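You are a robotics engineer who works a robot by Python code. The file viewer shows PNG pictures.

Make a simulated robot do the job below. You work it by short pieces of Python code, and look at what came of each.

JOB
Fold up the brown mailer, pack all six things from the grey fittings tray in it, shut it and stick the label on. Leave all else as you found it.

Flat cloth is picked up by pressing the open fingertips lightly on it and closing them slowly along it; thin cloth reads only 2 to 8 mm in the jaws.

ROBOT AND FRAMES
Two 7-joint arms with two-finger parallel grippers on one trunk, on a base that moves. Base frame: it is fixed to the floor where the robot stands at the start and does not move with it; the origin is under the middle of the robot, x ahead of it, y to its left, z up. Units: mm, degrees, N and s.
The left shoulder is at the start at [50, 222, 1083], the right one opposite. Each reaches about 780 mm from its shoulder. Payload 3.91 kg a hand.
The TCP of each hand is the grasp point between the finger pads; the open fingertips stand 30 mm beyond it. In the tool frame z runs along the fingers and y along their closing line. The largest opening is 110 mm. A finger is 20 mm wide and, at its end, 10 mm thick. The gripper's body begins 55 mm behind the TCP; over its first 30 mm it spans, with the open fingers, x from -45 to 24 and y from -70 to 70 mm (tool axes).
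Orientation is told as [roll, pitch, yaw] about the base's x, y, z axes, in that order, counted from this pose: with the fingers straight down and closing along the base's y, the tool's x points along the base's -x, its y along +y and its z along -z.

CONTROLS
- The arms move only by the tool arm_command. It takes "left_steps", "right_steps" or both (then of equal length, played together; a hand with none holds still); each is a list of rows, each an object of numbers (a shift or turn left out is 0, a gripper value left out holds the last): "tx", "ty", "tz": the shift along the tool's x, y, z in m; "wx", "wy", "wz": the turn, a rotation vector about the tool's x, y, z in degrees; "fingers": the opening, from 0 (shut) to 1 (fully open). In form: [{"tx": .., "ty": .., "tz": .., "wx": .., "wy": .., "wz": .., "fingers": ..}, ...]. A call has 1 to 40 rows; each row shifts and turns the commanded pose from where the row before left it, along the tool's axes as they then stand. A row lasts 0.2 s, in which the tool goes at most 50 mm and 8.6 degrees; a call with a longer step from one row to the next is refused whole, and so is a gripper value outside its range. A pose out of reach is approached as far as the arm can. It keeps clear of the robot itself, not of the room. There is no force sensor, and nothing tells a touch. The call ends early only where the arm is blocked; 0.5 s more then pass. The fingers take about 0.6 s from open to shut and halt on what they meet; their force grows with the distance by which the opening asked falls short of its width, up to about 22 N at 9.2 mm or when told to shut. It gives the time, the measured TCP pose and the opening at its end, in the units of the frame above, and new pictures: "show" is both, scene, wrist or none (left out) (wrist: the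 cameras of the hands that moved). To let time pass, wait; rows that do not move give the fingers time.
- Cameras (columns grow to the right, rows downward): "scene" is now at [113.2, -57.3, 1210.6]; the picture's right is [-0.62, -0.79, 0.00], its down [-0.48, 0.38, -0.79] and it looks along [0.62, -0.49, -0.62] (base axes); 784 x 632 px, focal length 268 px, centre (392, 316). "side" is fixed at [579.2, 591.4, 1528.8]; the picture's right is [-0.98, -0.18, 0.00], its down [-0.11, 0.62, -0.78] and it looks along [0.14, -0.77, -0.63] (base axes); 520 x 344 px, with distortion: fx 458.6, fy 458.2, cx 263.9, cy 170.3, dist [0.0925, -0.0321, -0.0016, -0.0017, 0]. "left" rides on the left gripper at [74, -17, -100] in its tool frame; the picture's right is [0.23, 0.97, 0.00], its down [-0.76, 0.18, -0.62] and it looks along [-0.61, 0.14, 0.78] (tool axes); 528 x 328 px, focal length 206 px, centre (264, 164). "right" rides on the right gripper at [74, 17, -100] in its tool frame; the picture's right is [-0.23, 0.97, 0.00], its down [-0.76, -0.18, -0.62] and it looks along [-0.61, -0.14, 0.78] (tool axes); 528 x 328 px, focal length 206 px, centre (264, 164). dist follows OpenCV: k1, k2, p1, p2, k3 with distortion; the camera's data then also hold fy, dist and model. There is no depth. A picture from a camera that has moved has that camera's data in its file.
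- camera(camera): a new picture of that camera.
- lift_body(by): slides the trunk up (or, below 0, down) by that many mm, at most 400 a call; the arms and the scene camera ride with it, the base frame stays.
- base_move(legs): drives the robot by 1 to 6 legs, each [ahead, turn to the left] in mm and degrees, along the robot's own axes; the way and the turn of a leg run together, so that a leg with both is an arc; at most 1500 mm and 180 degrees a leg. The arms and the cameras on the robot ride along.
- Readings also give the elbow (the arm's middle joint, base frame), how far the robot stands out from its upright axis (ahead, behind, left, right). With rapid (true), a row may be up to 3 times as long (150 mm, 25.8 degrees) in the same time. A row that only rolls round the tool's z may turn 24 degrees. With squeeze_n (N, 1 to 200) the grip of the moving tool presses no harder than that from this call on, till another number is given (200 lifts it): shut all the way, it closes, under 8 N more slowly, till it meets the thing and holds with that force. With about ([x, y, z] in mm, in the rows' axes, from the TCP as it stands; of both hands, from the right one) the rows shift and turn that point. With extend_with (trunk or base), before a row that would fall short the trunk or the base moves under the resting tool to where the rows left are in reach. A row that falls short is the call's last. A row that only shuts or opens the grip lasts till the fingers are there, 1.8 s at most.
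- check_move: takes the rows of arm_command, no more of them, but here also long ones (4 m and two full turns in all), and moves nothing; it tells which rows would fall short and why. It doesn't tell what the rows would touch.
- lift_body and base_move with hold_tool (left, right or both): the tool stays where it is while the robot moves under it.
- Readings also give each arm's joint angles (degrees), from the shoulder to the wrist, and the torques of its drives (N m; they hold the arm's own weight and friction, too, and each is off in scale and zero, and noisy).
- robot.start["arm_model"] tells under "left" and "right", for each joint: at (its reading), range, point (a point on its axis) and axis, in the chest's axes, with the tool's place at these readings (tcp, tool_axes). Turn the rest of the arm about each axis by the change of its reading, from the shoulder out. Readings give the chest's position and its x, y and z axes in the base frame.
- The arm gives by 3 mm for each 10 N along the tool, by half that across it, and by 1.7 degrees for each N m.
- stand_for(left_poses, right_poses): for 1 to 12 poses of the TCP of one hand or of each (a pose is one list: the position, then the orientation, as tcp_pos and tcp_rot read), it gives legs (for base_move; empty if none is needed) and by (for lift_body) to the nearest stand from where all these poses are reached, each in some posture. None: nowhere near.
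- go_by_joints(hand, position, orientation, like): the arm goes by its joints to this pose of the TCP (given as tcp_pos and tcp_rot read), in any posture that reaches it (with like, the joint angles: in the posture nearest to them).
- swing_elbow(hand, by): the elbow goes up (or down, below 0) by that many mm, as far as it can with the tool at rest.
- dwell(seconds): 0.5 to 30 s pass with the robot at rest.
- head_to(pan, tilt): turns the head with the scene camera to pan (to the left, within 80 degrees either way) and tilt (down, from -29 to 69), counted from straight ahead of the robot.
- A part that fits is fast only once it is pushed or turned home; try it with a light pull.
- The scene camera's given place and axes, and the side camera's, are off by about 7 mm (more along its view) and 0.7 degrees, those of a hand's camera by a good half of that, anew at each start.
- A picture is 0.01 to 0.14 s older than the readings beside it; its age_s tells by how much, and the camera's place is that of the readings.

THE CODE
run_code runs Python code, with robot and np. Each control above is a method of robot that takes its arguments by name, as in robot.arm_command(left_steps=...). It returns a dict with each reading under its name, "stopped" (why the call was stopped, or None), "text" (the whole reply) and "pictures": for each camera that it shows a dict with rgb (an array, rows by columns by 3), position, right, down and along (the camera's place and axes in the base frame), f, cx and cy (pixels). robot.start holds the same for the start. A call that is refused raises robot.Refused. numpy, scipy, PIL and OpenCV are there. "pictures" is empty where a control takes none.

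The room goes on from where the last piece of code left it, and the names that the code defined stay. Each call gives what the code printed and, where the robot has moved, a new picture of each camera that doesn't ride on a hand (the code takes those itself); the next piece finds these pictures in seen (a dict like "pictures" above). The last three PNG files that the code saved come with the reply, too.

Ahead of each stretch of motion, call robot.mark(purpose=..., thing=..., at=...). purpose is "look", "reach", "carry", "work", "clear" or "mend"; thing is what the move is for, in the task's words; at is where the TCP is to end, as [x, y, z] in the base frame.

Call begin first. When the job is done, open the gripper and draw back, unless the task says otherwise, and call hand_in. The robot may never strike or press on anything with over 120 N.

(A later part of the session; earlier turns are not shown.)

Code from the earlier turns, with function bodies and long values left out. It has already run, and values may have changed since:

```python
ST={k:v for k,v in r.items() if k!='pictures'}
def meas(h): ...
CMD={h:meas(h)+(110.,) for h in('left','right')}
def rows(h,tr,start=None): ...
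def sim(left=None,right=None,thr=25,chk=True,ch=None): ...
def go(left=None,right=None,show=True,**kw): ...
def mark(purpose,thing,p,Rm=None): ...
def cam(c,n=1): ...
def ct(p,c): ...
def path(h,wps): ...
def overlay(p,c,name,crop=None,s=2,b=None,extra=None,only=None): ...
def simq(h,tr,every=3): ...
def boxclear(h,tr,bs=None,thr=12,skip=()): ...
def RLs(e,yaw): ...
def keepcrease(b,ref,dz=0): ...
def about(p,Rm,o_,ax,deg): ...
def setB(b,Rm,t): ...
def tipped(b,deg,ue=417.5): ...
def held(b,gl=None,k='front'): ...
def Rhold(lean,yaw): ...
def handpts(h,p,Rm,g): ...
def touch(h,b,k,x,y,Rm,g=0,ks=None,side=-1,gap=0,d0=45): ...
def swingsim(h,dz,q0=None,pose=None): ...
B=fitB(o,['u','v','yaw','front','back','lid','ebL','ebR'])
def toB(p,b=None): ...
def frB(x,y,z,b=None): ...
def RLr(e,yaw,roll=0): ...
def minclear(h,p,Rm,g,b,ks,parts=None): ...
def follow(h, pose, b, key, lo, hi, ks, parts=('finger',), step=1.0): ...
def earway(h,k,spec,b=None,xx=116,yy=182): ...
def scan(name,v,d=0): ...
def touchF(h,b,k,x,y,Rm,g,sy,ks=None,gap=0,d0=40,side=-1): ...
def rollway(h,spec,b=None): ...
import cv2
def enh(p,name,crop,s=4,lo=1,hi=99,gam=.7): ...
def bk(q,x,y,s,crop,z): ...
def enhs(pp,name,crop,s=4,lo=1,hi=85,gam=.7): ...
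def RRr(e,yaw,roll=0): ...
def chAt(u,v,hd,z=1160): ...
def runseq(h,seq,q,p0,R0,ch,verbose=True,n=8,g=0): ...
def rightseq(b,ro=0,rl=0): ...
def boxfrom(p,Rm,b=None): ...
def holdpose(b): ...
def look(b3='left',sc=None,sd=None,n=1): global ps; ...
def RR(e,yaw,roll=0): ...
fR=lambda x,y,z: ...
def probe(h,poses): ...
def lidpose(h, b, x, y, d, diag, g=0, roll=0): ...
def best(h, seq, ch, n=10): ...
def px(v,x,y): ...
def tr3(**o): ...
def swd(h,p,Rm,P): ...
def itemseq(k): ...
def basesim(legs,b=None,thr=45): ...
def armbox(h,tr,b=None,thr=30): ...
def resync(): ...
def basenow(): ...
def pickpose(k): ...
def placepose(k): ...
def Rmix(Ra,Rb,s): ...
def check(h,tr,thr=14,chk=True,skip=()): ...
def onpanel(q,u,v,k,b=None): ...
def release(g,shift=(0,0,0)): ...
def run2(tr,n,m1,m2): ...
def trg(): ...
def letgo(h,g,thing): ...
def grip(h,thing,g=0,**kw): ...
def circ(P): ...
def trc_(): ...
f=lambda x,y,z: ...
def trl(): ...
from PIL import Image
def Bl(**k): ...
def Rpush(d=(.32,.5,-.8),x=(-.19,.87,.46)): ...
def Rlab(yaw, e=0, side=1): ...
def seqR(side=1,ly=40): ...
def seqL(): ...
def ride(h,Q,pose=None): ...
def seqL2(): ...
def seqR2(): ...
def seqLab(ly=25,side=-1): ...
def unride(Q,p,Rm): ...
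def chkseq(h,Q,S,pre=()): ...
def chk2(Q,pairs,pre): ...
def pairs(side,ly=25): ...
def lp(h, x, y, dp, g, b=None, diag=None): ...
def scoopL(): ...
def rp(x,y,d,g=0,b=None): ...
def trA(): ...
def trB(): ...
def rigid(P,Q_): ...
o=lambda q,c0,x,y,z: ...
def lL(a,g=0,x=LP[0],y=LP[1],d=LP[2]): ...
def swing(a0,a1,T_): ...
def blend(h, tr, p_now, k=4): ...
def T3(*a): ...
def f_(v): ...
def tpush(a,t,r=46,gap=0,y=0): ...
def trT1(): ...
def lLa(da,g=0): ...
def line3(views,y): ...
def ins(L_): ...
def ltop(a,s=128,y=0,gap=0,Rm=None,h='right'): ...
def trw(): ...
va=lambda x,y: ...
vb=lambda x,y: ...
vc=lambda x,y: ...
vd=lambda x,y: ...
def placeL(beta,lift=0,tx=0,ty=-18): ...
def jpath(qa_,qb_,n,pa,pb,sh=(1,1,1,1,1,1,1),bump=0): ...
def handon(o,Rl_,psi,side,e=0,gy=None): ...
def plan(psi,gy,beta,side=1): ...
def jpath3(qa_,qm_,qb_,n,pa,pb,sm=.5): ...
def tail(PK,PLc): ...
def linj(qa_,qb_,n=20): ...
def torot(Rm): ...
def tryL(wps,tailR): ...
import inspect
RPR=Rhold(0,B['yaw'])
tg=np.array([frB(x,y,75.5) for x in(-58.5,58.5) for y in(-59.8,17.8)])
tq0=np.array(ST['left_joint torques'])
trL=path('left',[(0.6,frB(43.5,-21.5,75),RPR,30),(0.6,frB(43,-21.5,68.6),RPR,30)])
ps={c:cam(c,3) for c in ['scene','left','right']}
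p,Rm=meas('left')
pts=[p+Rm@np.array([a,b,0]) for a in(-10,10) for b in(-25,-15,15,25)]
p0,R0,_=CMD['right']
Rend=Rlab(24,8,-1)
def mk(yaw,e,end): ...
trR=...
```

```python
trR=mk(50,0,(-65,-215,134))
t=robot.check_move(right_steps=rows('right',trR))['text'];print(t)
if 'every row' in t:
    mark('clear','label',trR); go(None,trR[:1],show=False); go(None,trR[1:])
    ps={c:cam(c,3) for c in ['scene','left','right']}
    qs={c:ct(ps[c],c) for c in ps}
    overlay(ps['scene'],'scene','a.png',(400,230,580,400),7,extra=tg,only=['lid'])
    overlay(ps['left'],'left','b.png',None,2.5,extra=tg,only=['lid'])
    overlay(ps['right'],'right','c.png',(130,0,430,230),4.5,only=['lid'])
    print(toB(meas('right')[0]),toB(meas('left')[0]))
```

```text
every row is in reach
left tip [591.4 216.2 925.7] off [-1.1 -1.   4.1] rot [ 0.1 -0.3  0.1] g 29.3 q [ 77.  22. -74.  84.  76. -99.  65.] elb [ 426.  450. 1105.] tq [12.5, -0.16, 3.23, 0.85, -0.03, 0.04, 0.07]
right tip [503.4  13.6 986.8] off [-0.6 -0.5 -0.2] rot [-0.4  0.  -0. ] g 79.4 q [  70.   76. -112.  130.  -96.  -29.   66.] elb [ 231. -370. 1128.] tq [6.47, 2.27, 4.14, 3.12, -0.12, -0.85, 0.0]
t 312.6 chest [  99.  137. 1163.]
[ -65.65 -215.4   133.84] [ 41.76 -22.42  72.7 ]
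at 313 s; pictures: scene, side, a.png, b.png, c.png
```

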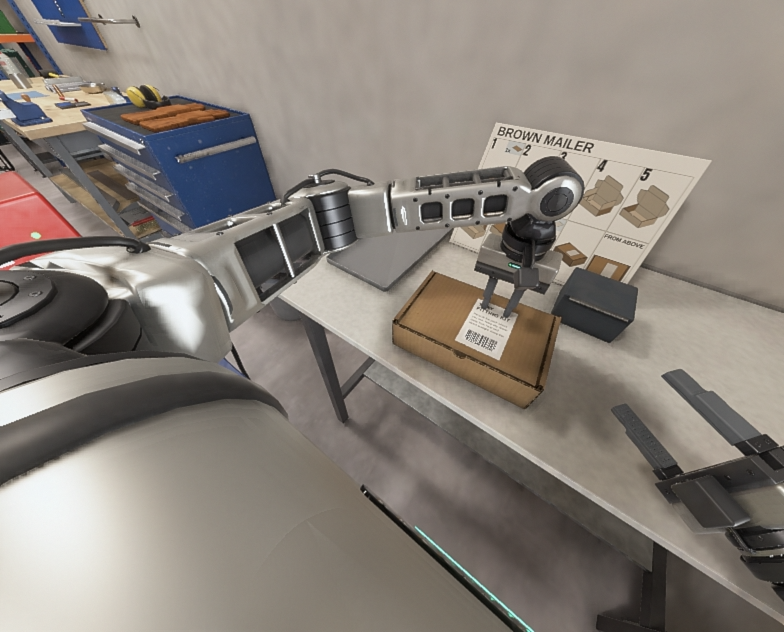

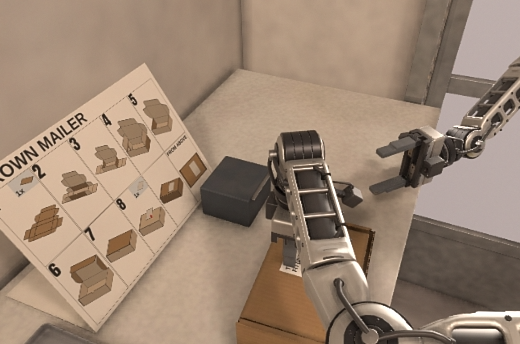

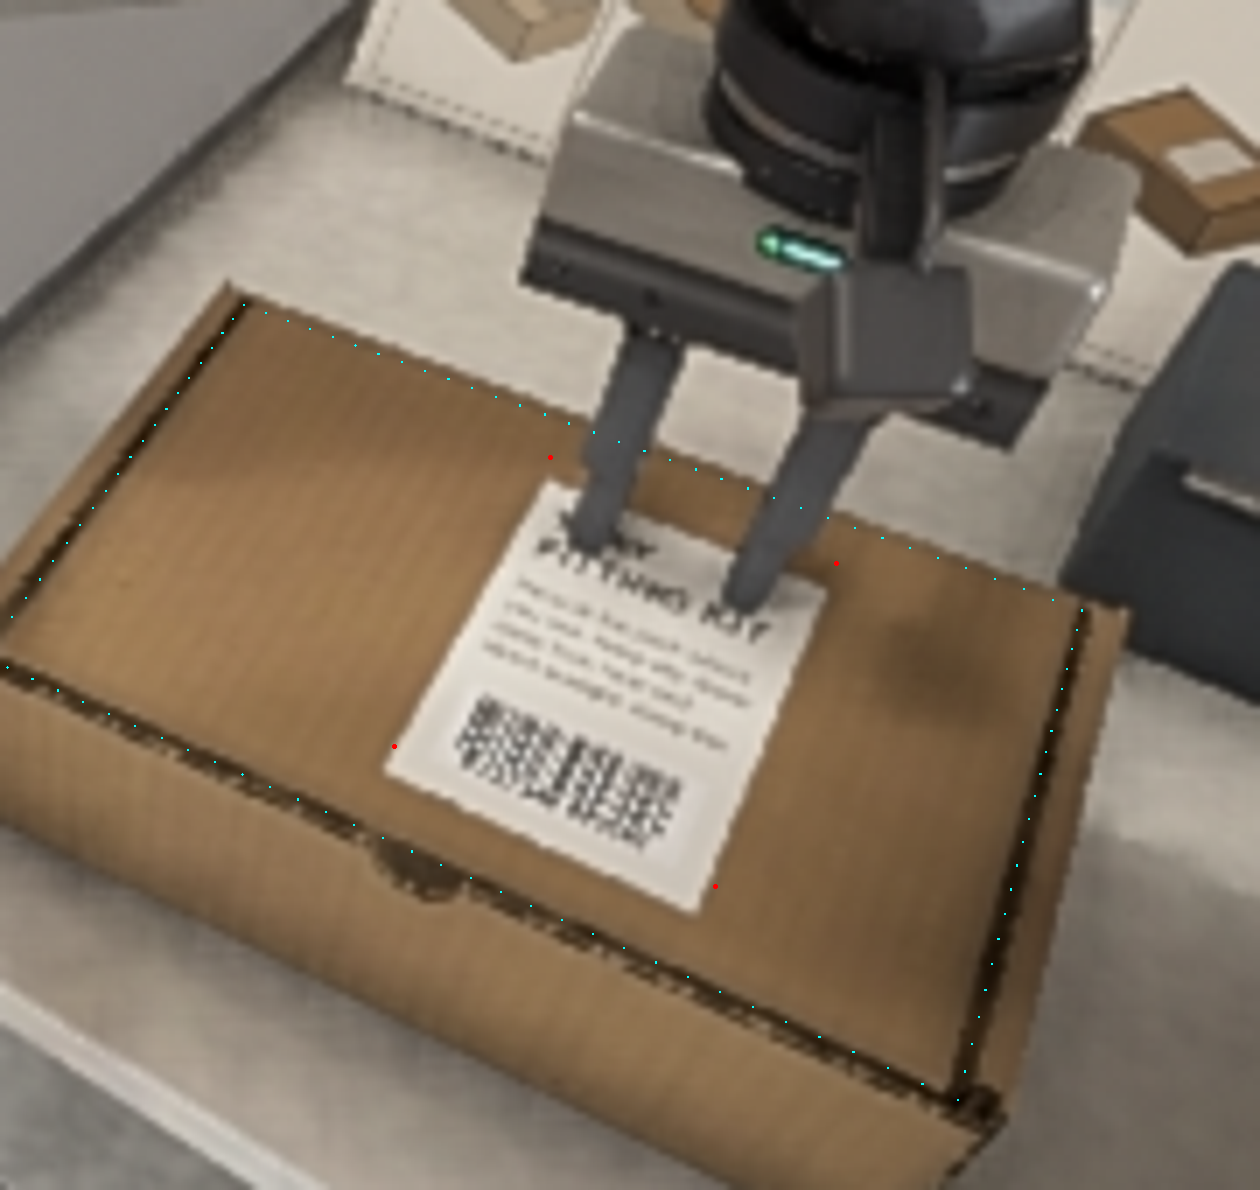

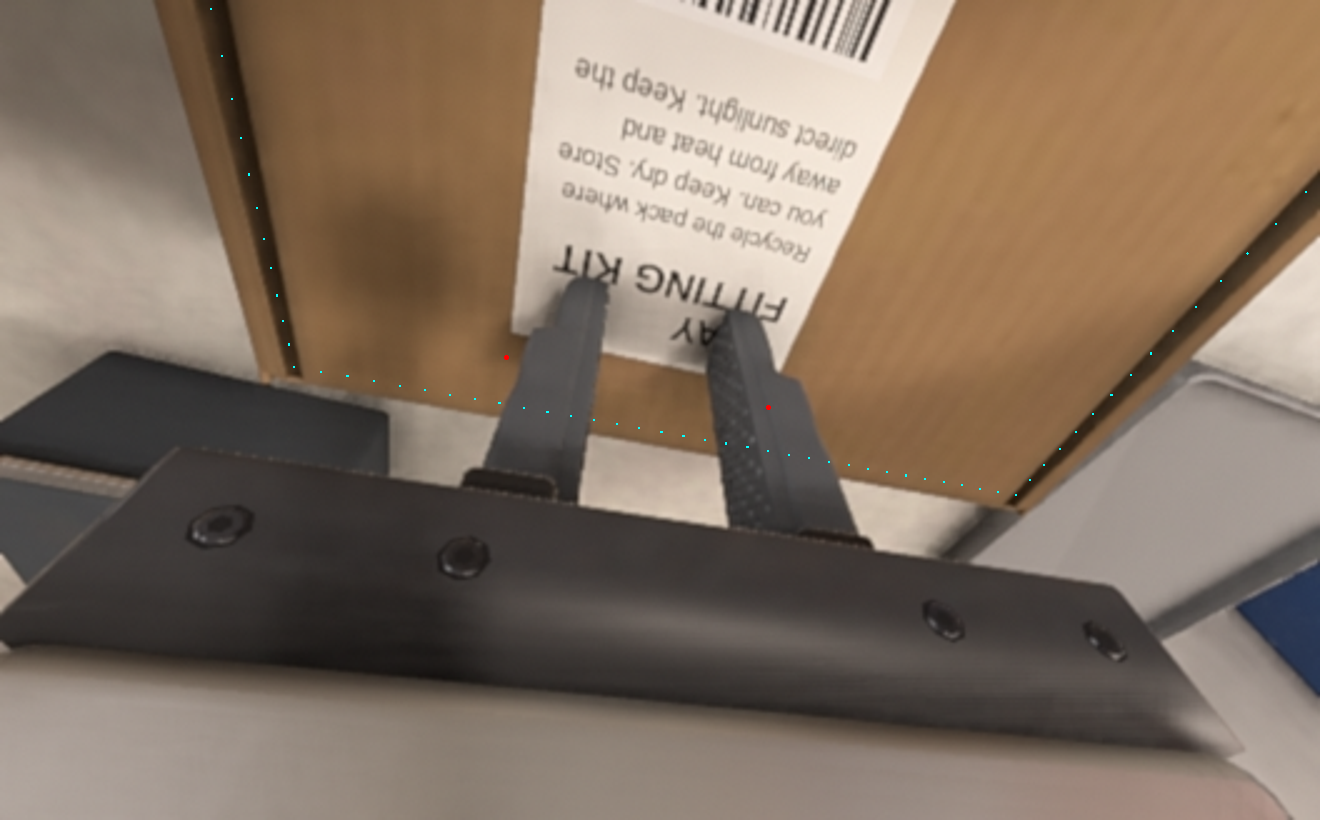

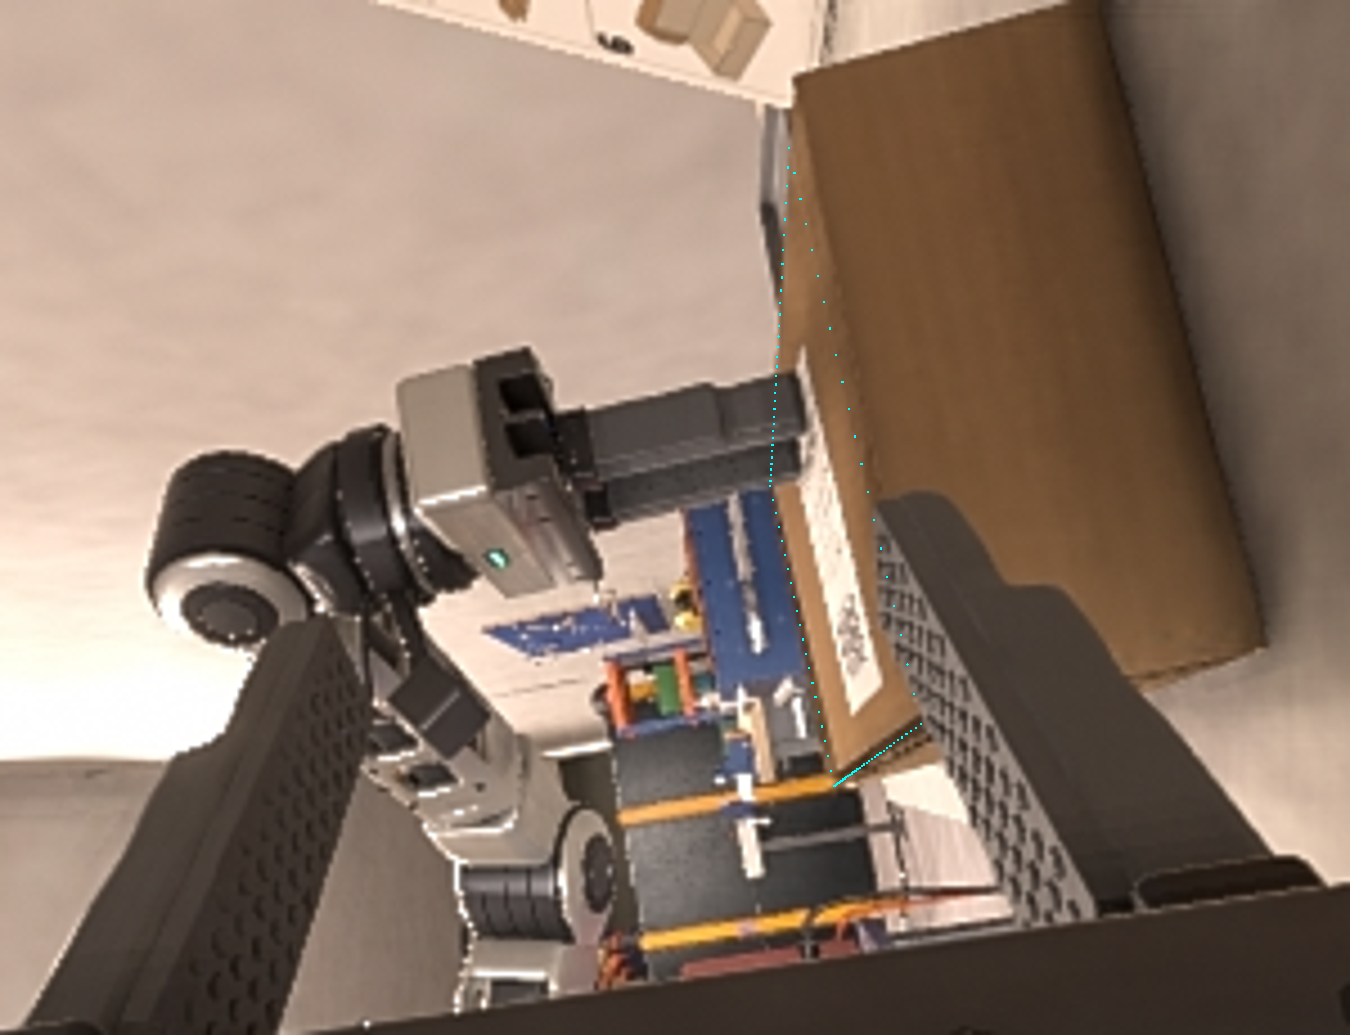

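```python
trL=[];x0=43
for x1,z1 in((12,68.8),(-17,68.6),(-46,68.4)):
    for x,z in((x0-2,77),((x0+x1)/2,80),(x1+1.5,76.5),(x1,z1),(x1,z1),(x1,z1)): trL.append((frB(x,-21.5,z),RPR,30))
    x0=x1
sim(trL,None)
tq0=np.array(ST['left_joint torques'])
mark('work','label',trL); go(trL,None)
ps={c:cam(c,3) for c in ['scene','left','right']}
qs={c:ct(ps[c],c) for c in ps}
overlay(ps['scene'],'scene','a.png',(390,240,580,420),7,only=['lid'])
overlay(ps['left'],'left','b.png',None,2.5,only=['lid'])
overlay(ps['right'],'right','c.png',(230,0,430,200),6,only=['lid'])
print(toB(meas('left')[0]))
```

```text
n 18 near {} hands (np.float64(119.0), 'body', 'finger', 15)
left q [  73.   27.  -74.  106.   77. -102.   81.] elbow [ 412.  477. 1087.] max step 14 0.0
every row is in reach
left tip [504.2 207.2 923.7] off [ 0.3 -1.3  2.3] rot [ 0.1 -0.3  0.1] g 29.8 q [ 75.  28. -77. 106.  79. -99.  82.] elb [ 413.  479. 1101.] tq [12.0, -0.33, 3.99, 1.04, 0.25, -0.06, 0.05]
right tip [503.1  13.7 986.5] off [-0.9 -0.4 -0.5] rot [-0.1 -0.  -0.1] g 79.4 q [  70.   76. -112.  130.  -96.  -30.   66.] elb [ 231. -369. 1129.] tq [5.93, 1.51, 3.93, 2.89, -0.15, -0.94, -0.01]
t 316.3 chest [ 100.  134. 1165.]
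[-45.88 -22.83  70.7 ]
at 316 s; pictures: scene, side, a.png, b.png, c.png
```

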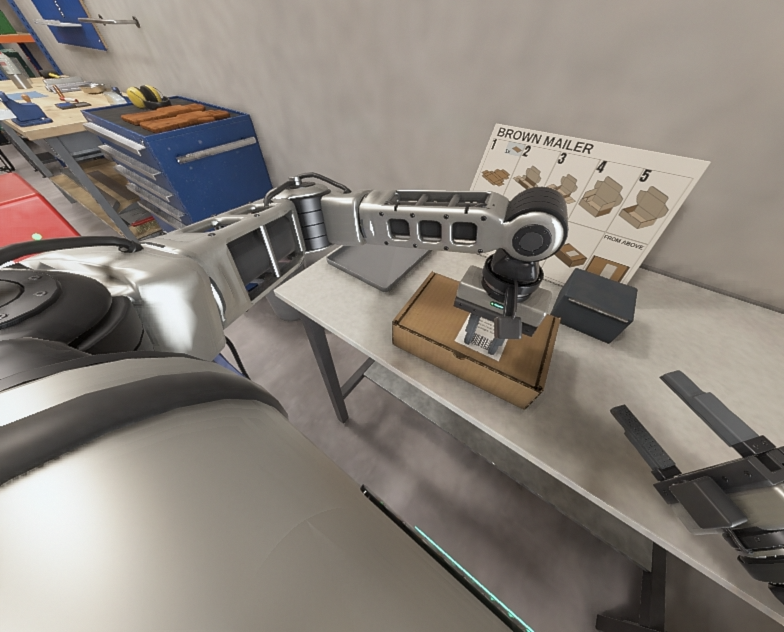

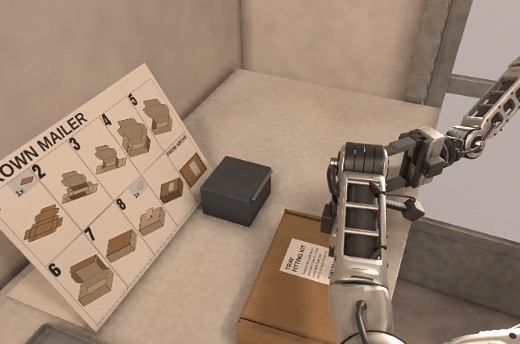

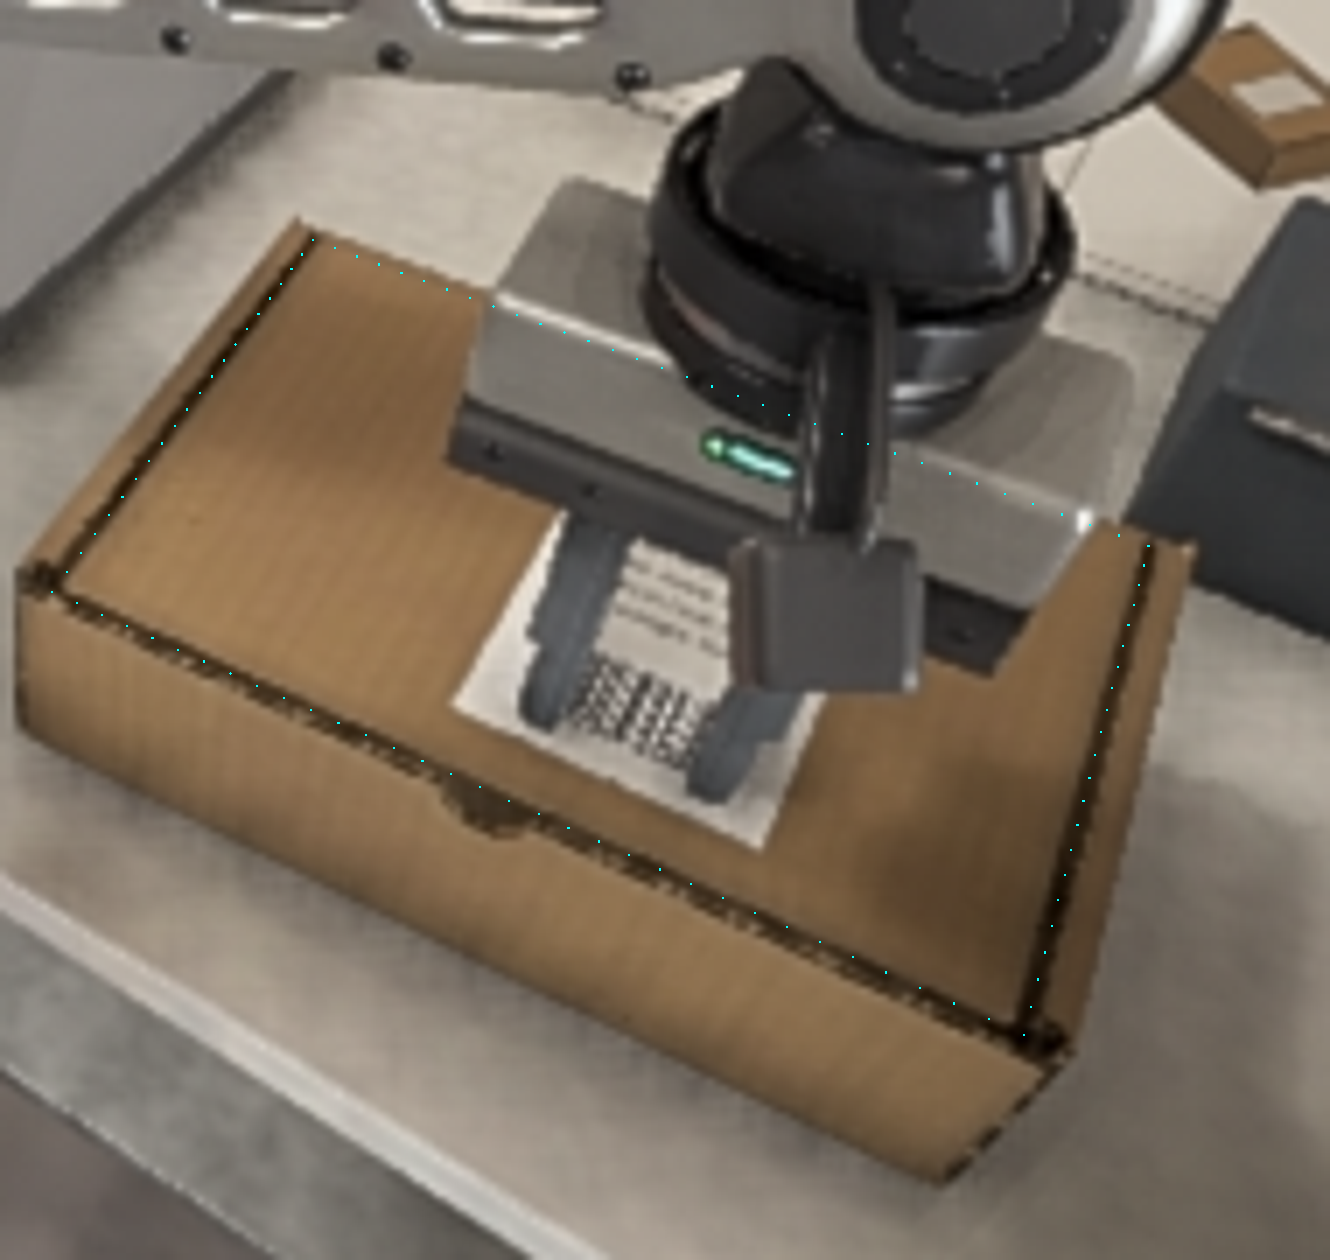

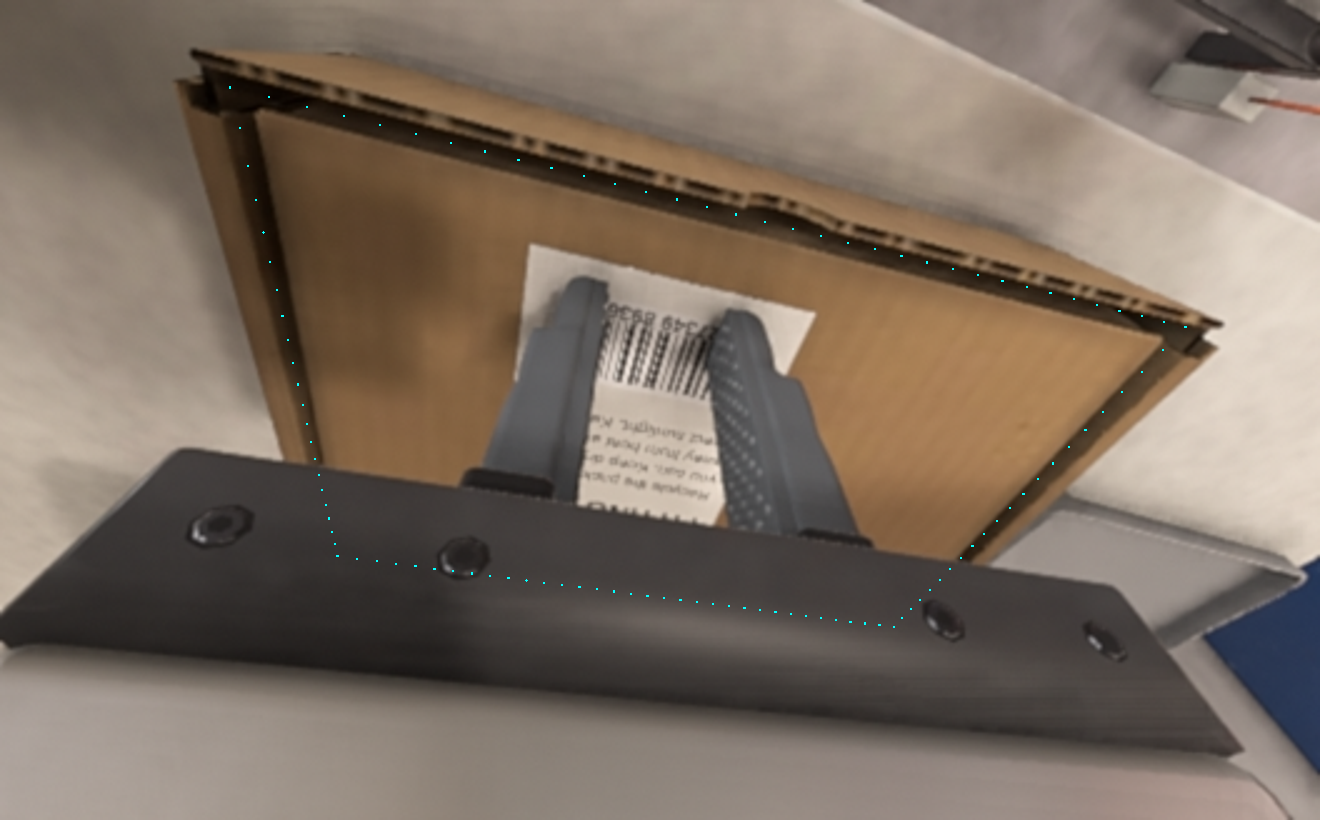

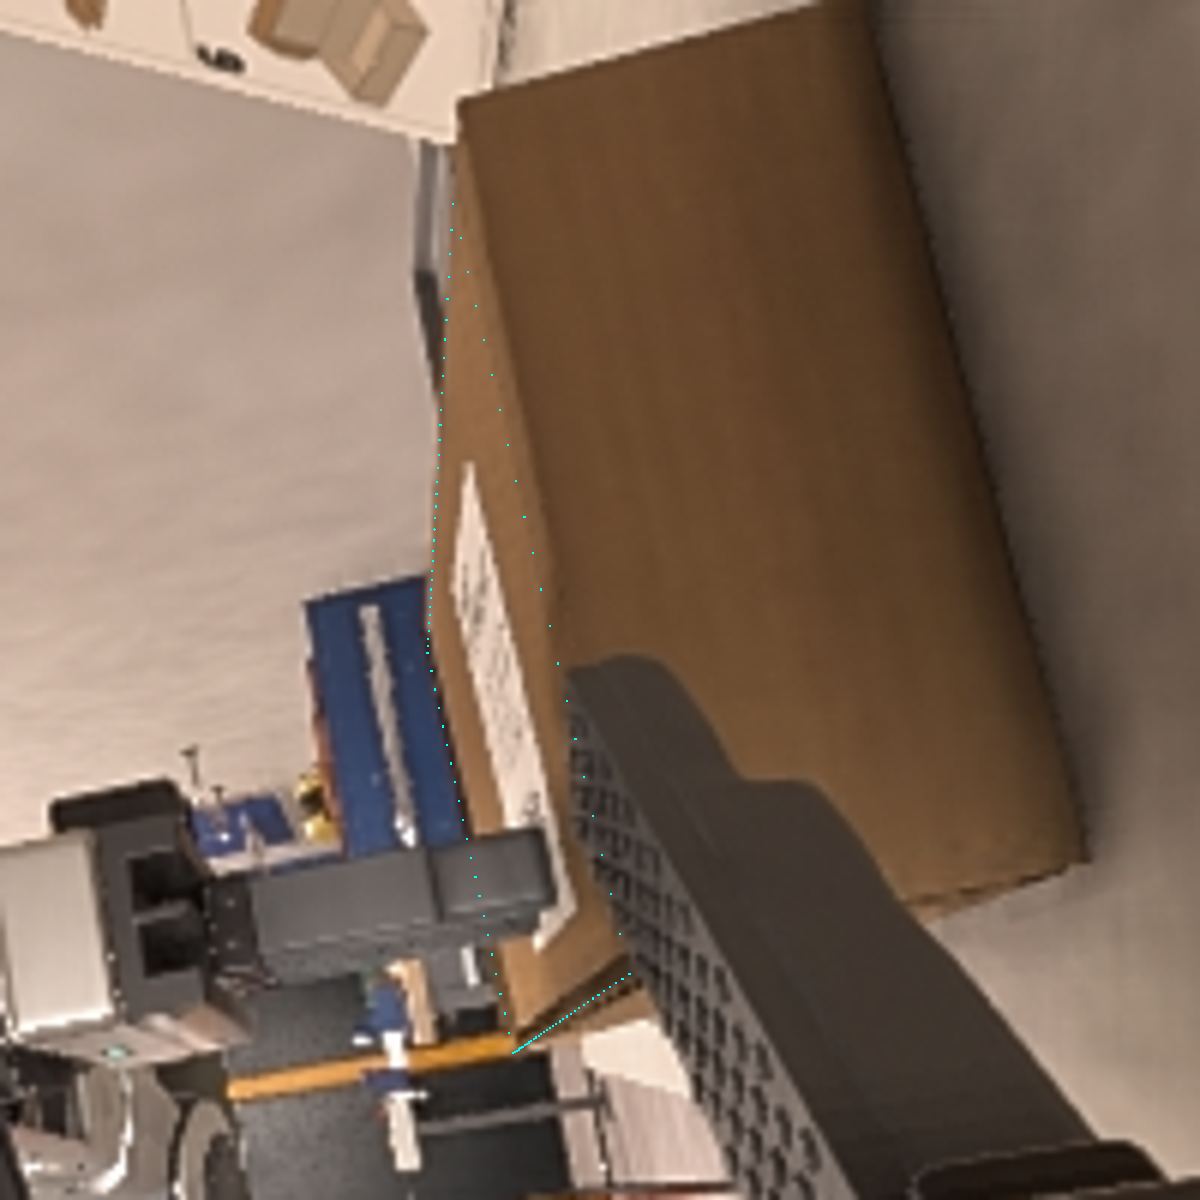

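```python
before={c:cam(c,4) for c in ['scene','right','left']}
trL=[(frB(x,-21.5,68.4),RPR,30) for x in(-43,-38,-34)]
mark('work','label',trL); go(trL,None)
after={c:cam(c,4) for c in ['scene','right','left']}
print(toB(meas('left')[0]))
def corners(p,pts,z=853+70.7):
    q=ct(p,'left');return [bk(q,x,y,2.5,(0,0),z) for x,y in pts]
a=np.hstack([cv2.resize(d['right']['rgb'][60:190,280:370],None,fx=7,fy=7,interpolation=cv2.INTER_CUBIC) for d in(before,after)]);Image.fromarray(a).save('a.png')
a=np.vstack([cv2.resize(d['left']['rgb'][10:180,60:500],None,fx=3,fy=3,interpolation=cv2.INTER_CUBIC) for d in(before,after)]);Image.fromarray(a).save('b.png')
a=np.hstack([cv2.resize(d['scene']['rgb'][305:380,440:525],None,fx=8,fy=8,interpolation=cv2.INTER_CUBIC) for d in(before,after)]);Image.fromarray(a).save('c.png')
```

```text
left tip [514.1 209.4 922.3] off [-1.8 -0.3  0.9] rot [-0.   0.1 -0.1] g 29.8 q [ 75.  27. -77. 104.  79. -99.  79.] elb [ 411.  478. 1100.] tq [12.86, 0.48, 4.24, 0.26, -0.69, 0.09, 0.09]
right tip [503.   15.1 986. ] off [-1.1  1.1 -1. ] rot [-0.1 -0.  -0. ] g 79.4 q [  70.   76. -112.  130.  -96.  -30.   66.] elb [ 231. -369. 1129.] tq [6.15, 2.24, 3.92, 2.9, -0.16, -0.93, -0.02]
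t 317.4 chest [  99.  134. 1165.]
[-35.86 -21.6   69.3 ]
at 317 s; pictures: scene, side, a.png, b.png, c.png
```

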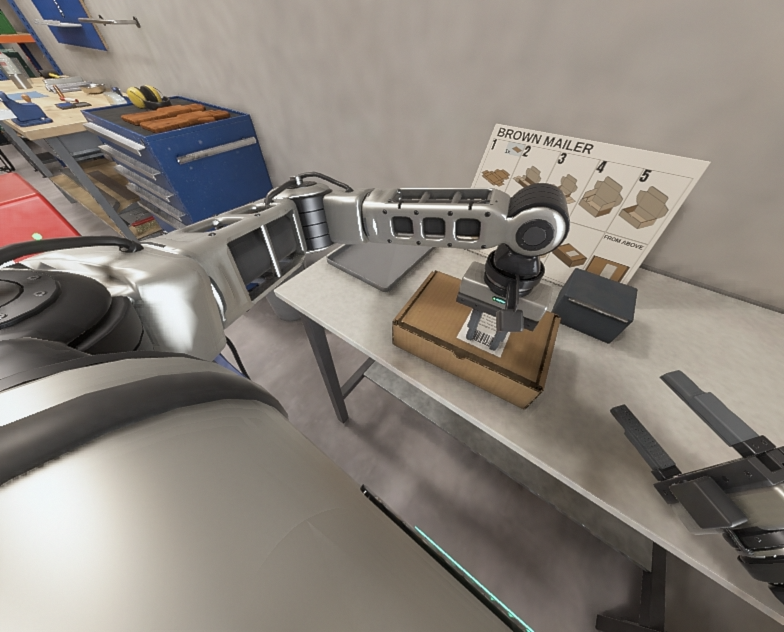

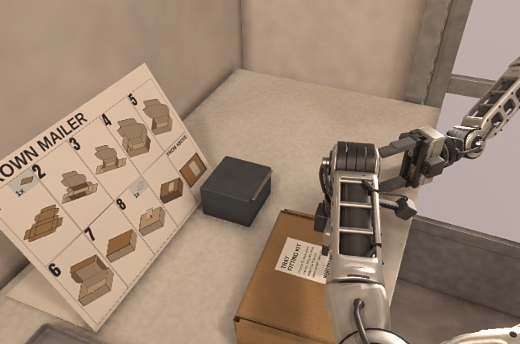

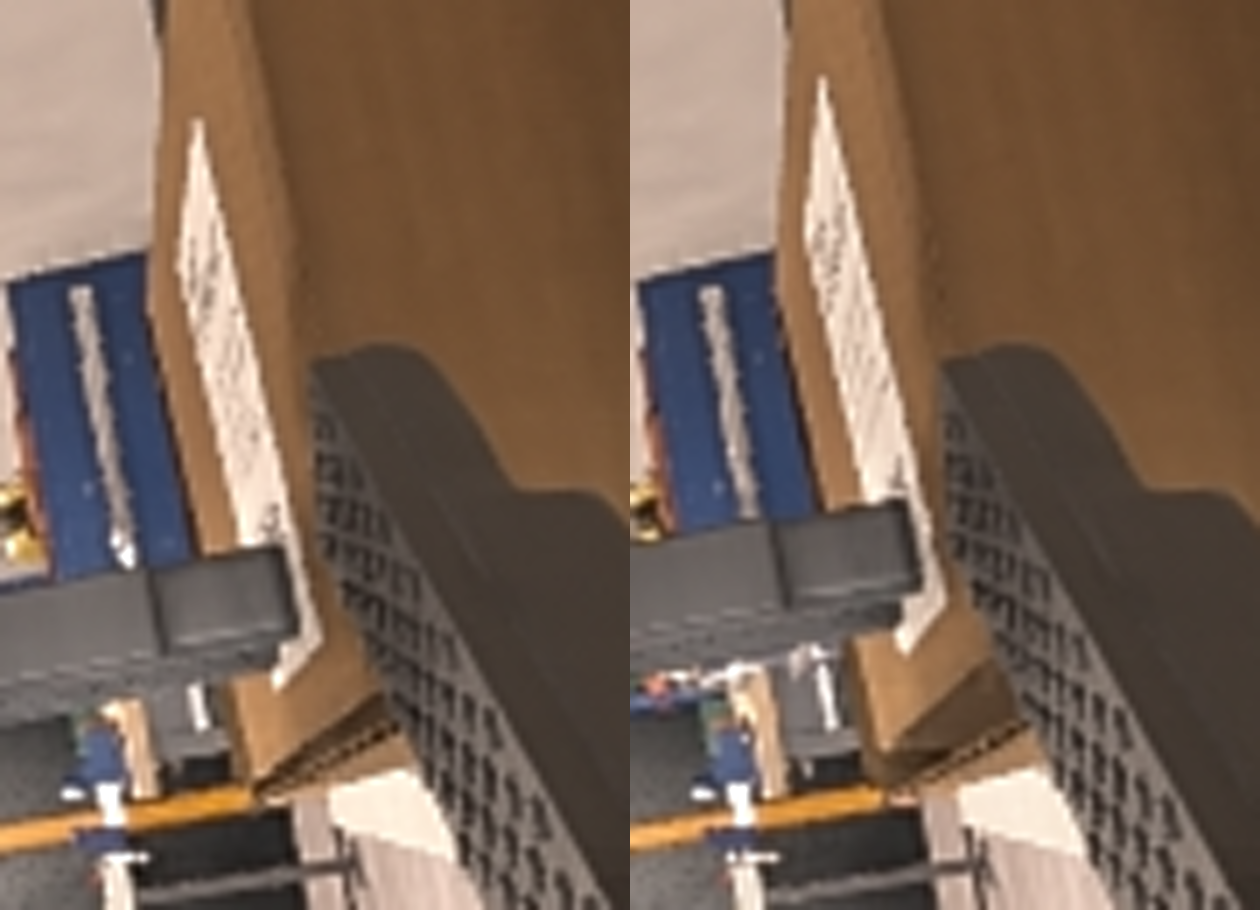

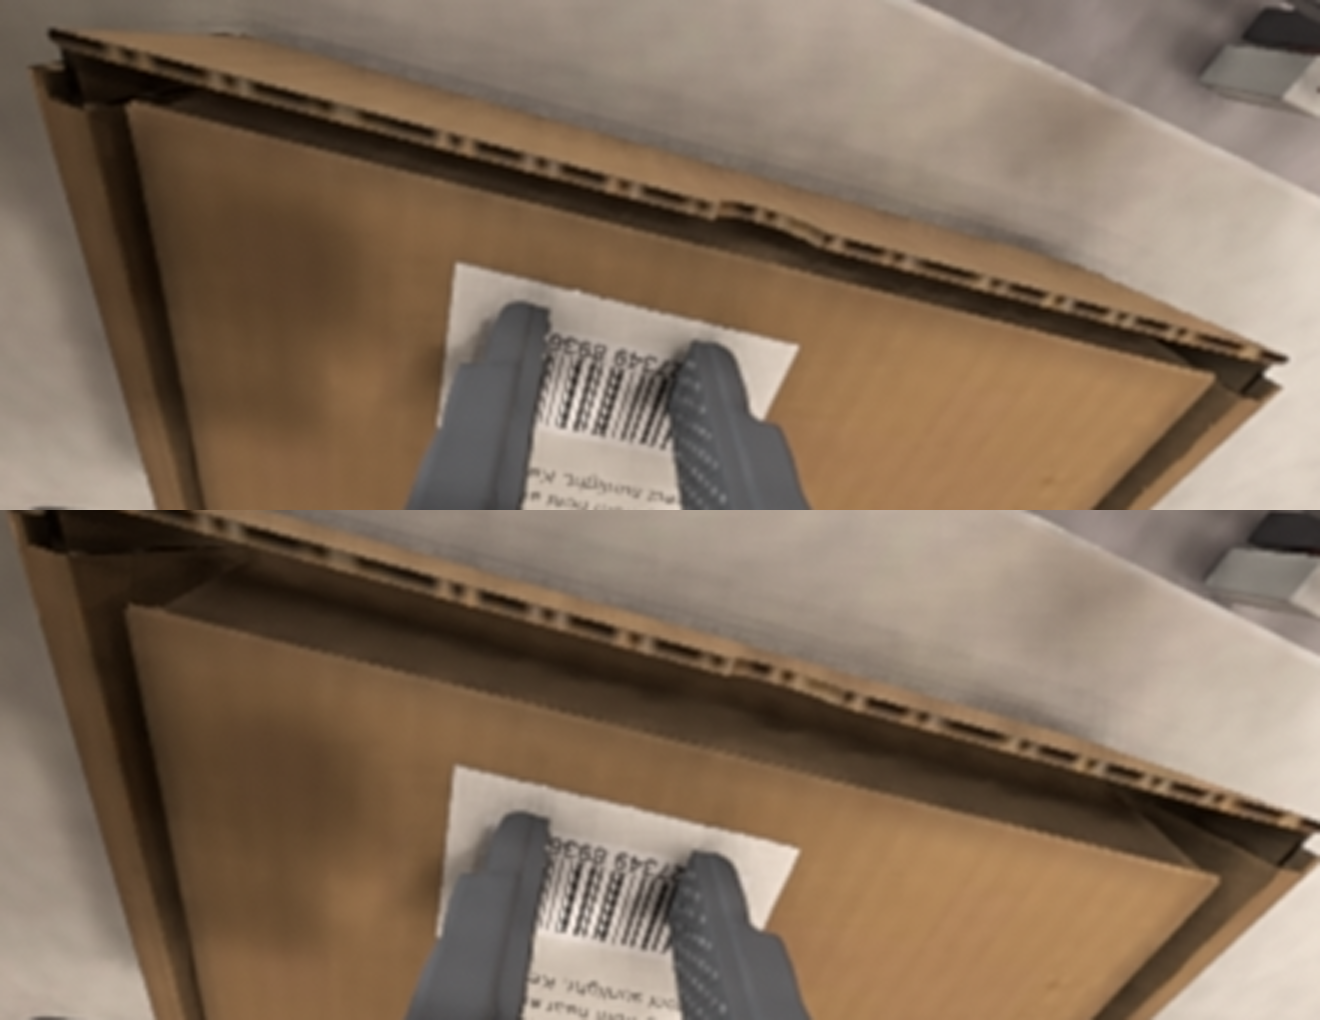

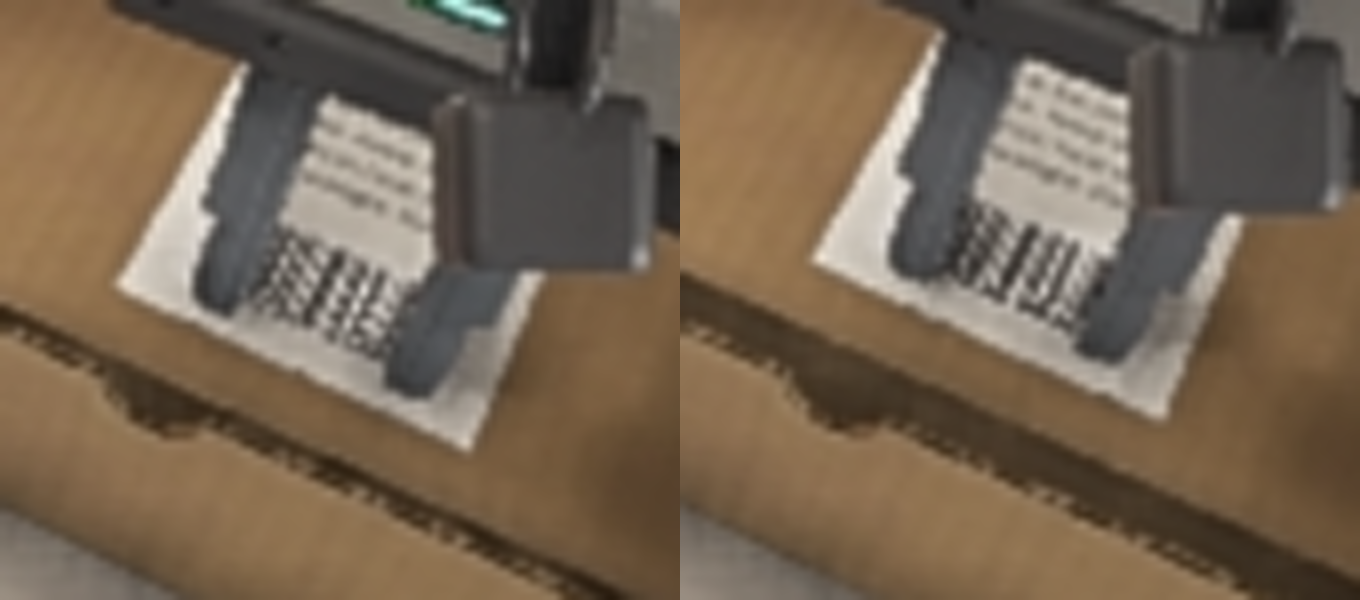

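```python
trL=[(frB(x,-21.5,68.2),RPR,30) for x in(-37,-42,-46)]
mark('mend','brown mailer lid',trL); go(trL,None)
after2={c:cam(c,4) for c in ['scene','right','left','side']}
print(toB(meas('left')[0]))
a=np.hstack([cv2.resize(d['right']['rgb'][0:190,280:420],None,fx=5,fy=5,interpolation=cv2.INTER_CUBIC) for d in(before,after2)]);Image.fromarray(a).save('a.png')
a=np.vstack([cv2.resize(d['left']['rgb'][10:180,60:500],None,fx=3,fy=3,interpolation=cv2.INTER_CUBIC) for d in(before,after2)]);Image.fromarray(a).save('b.png')
overlay(after2['scene'],'scene','c.png',(385,240,580,420),7,only=['lid','front','back'])
```

```text
left tip [503.9 207.7 922.7] off [-0.  -0.8  1.5] rot [ 0.  -0.2  0.2] g 29.8 q [  75.   28.  -77.  106.   79. -100.   82.] elb [ 416.  479. 1101.] tq [12.04, 0.16, 4.06, 1.67, 0.41, -0.21, 0.02]
right tip [503.5  15.  985.7] off [-0.5  1.  -1.3] rot [-0.1 -0.  -0.1] g 79.4 q [  70.   76. -112.  130.  -96.  -30.   66.] elb [ 231. -369. 1129.] tq [6.09, 2.2, 3.89, 2.99, -0.17, -0.97, 0.0]
t 318.2 chest [ 100.  134. 1165.]
[-46.11 -22.3   69.7 ]
at 318 s; pictures: scene, side, a.png, b.png, c.png
```

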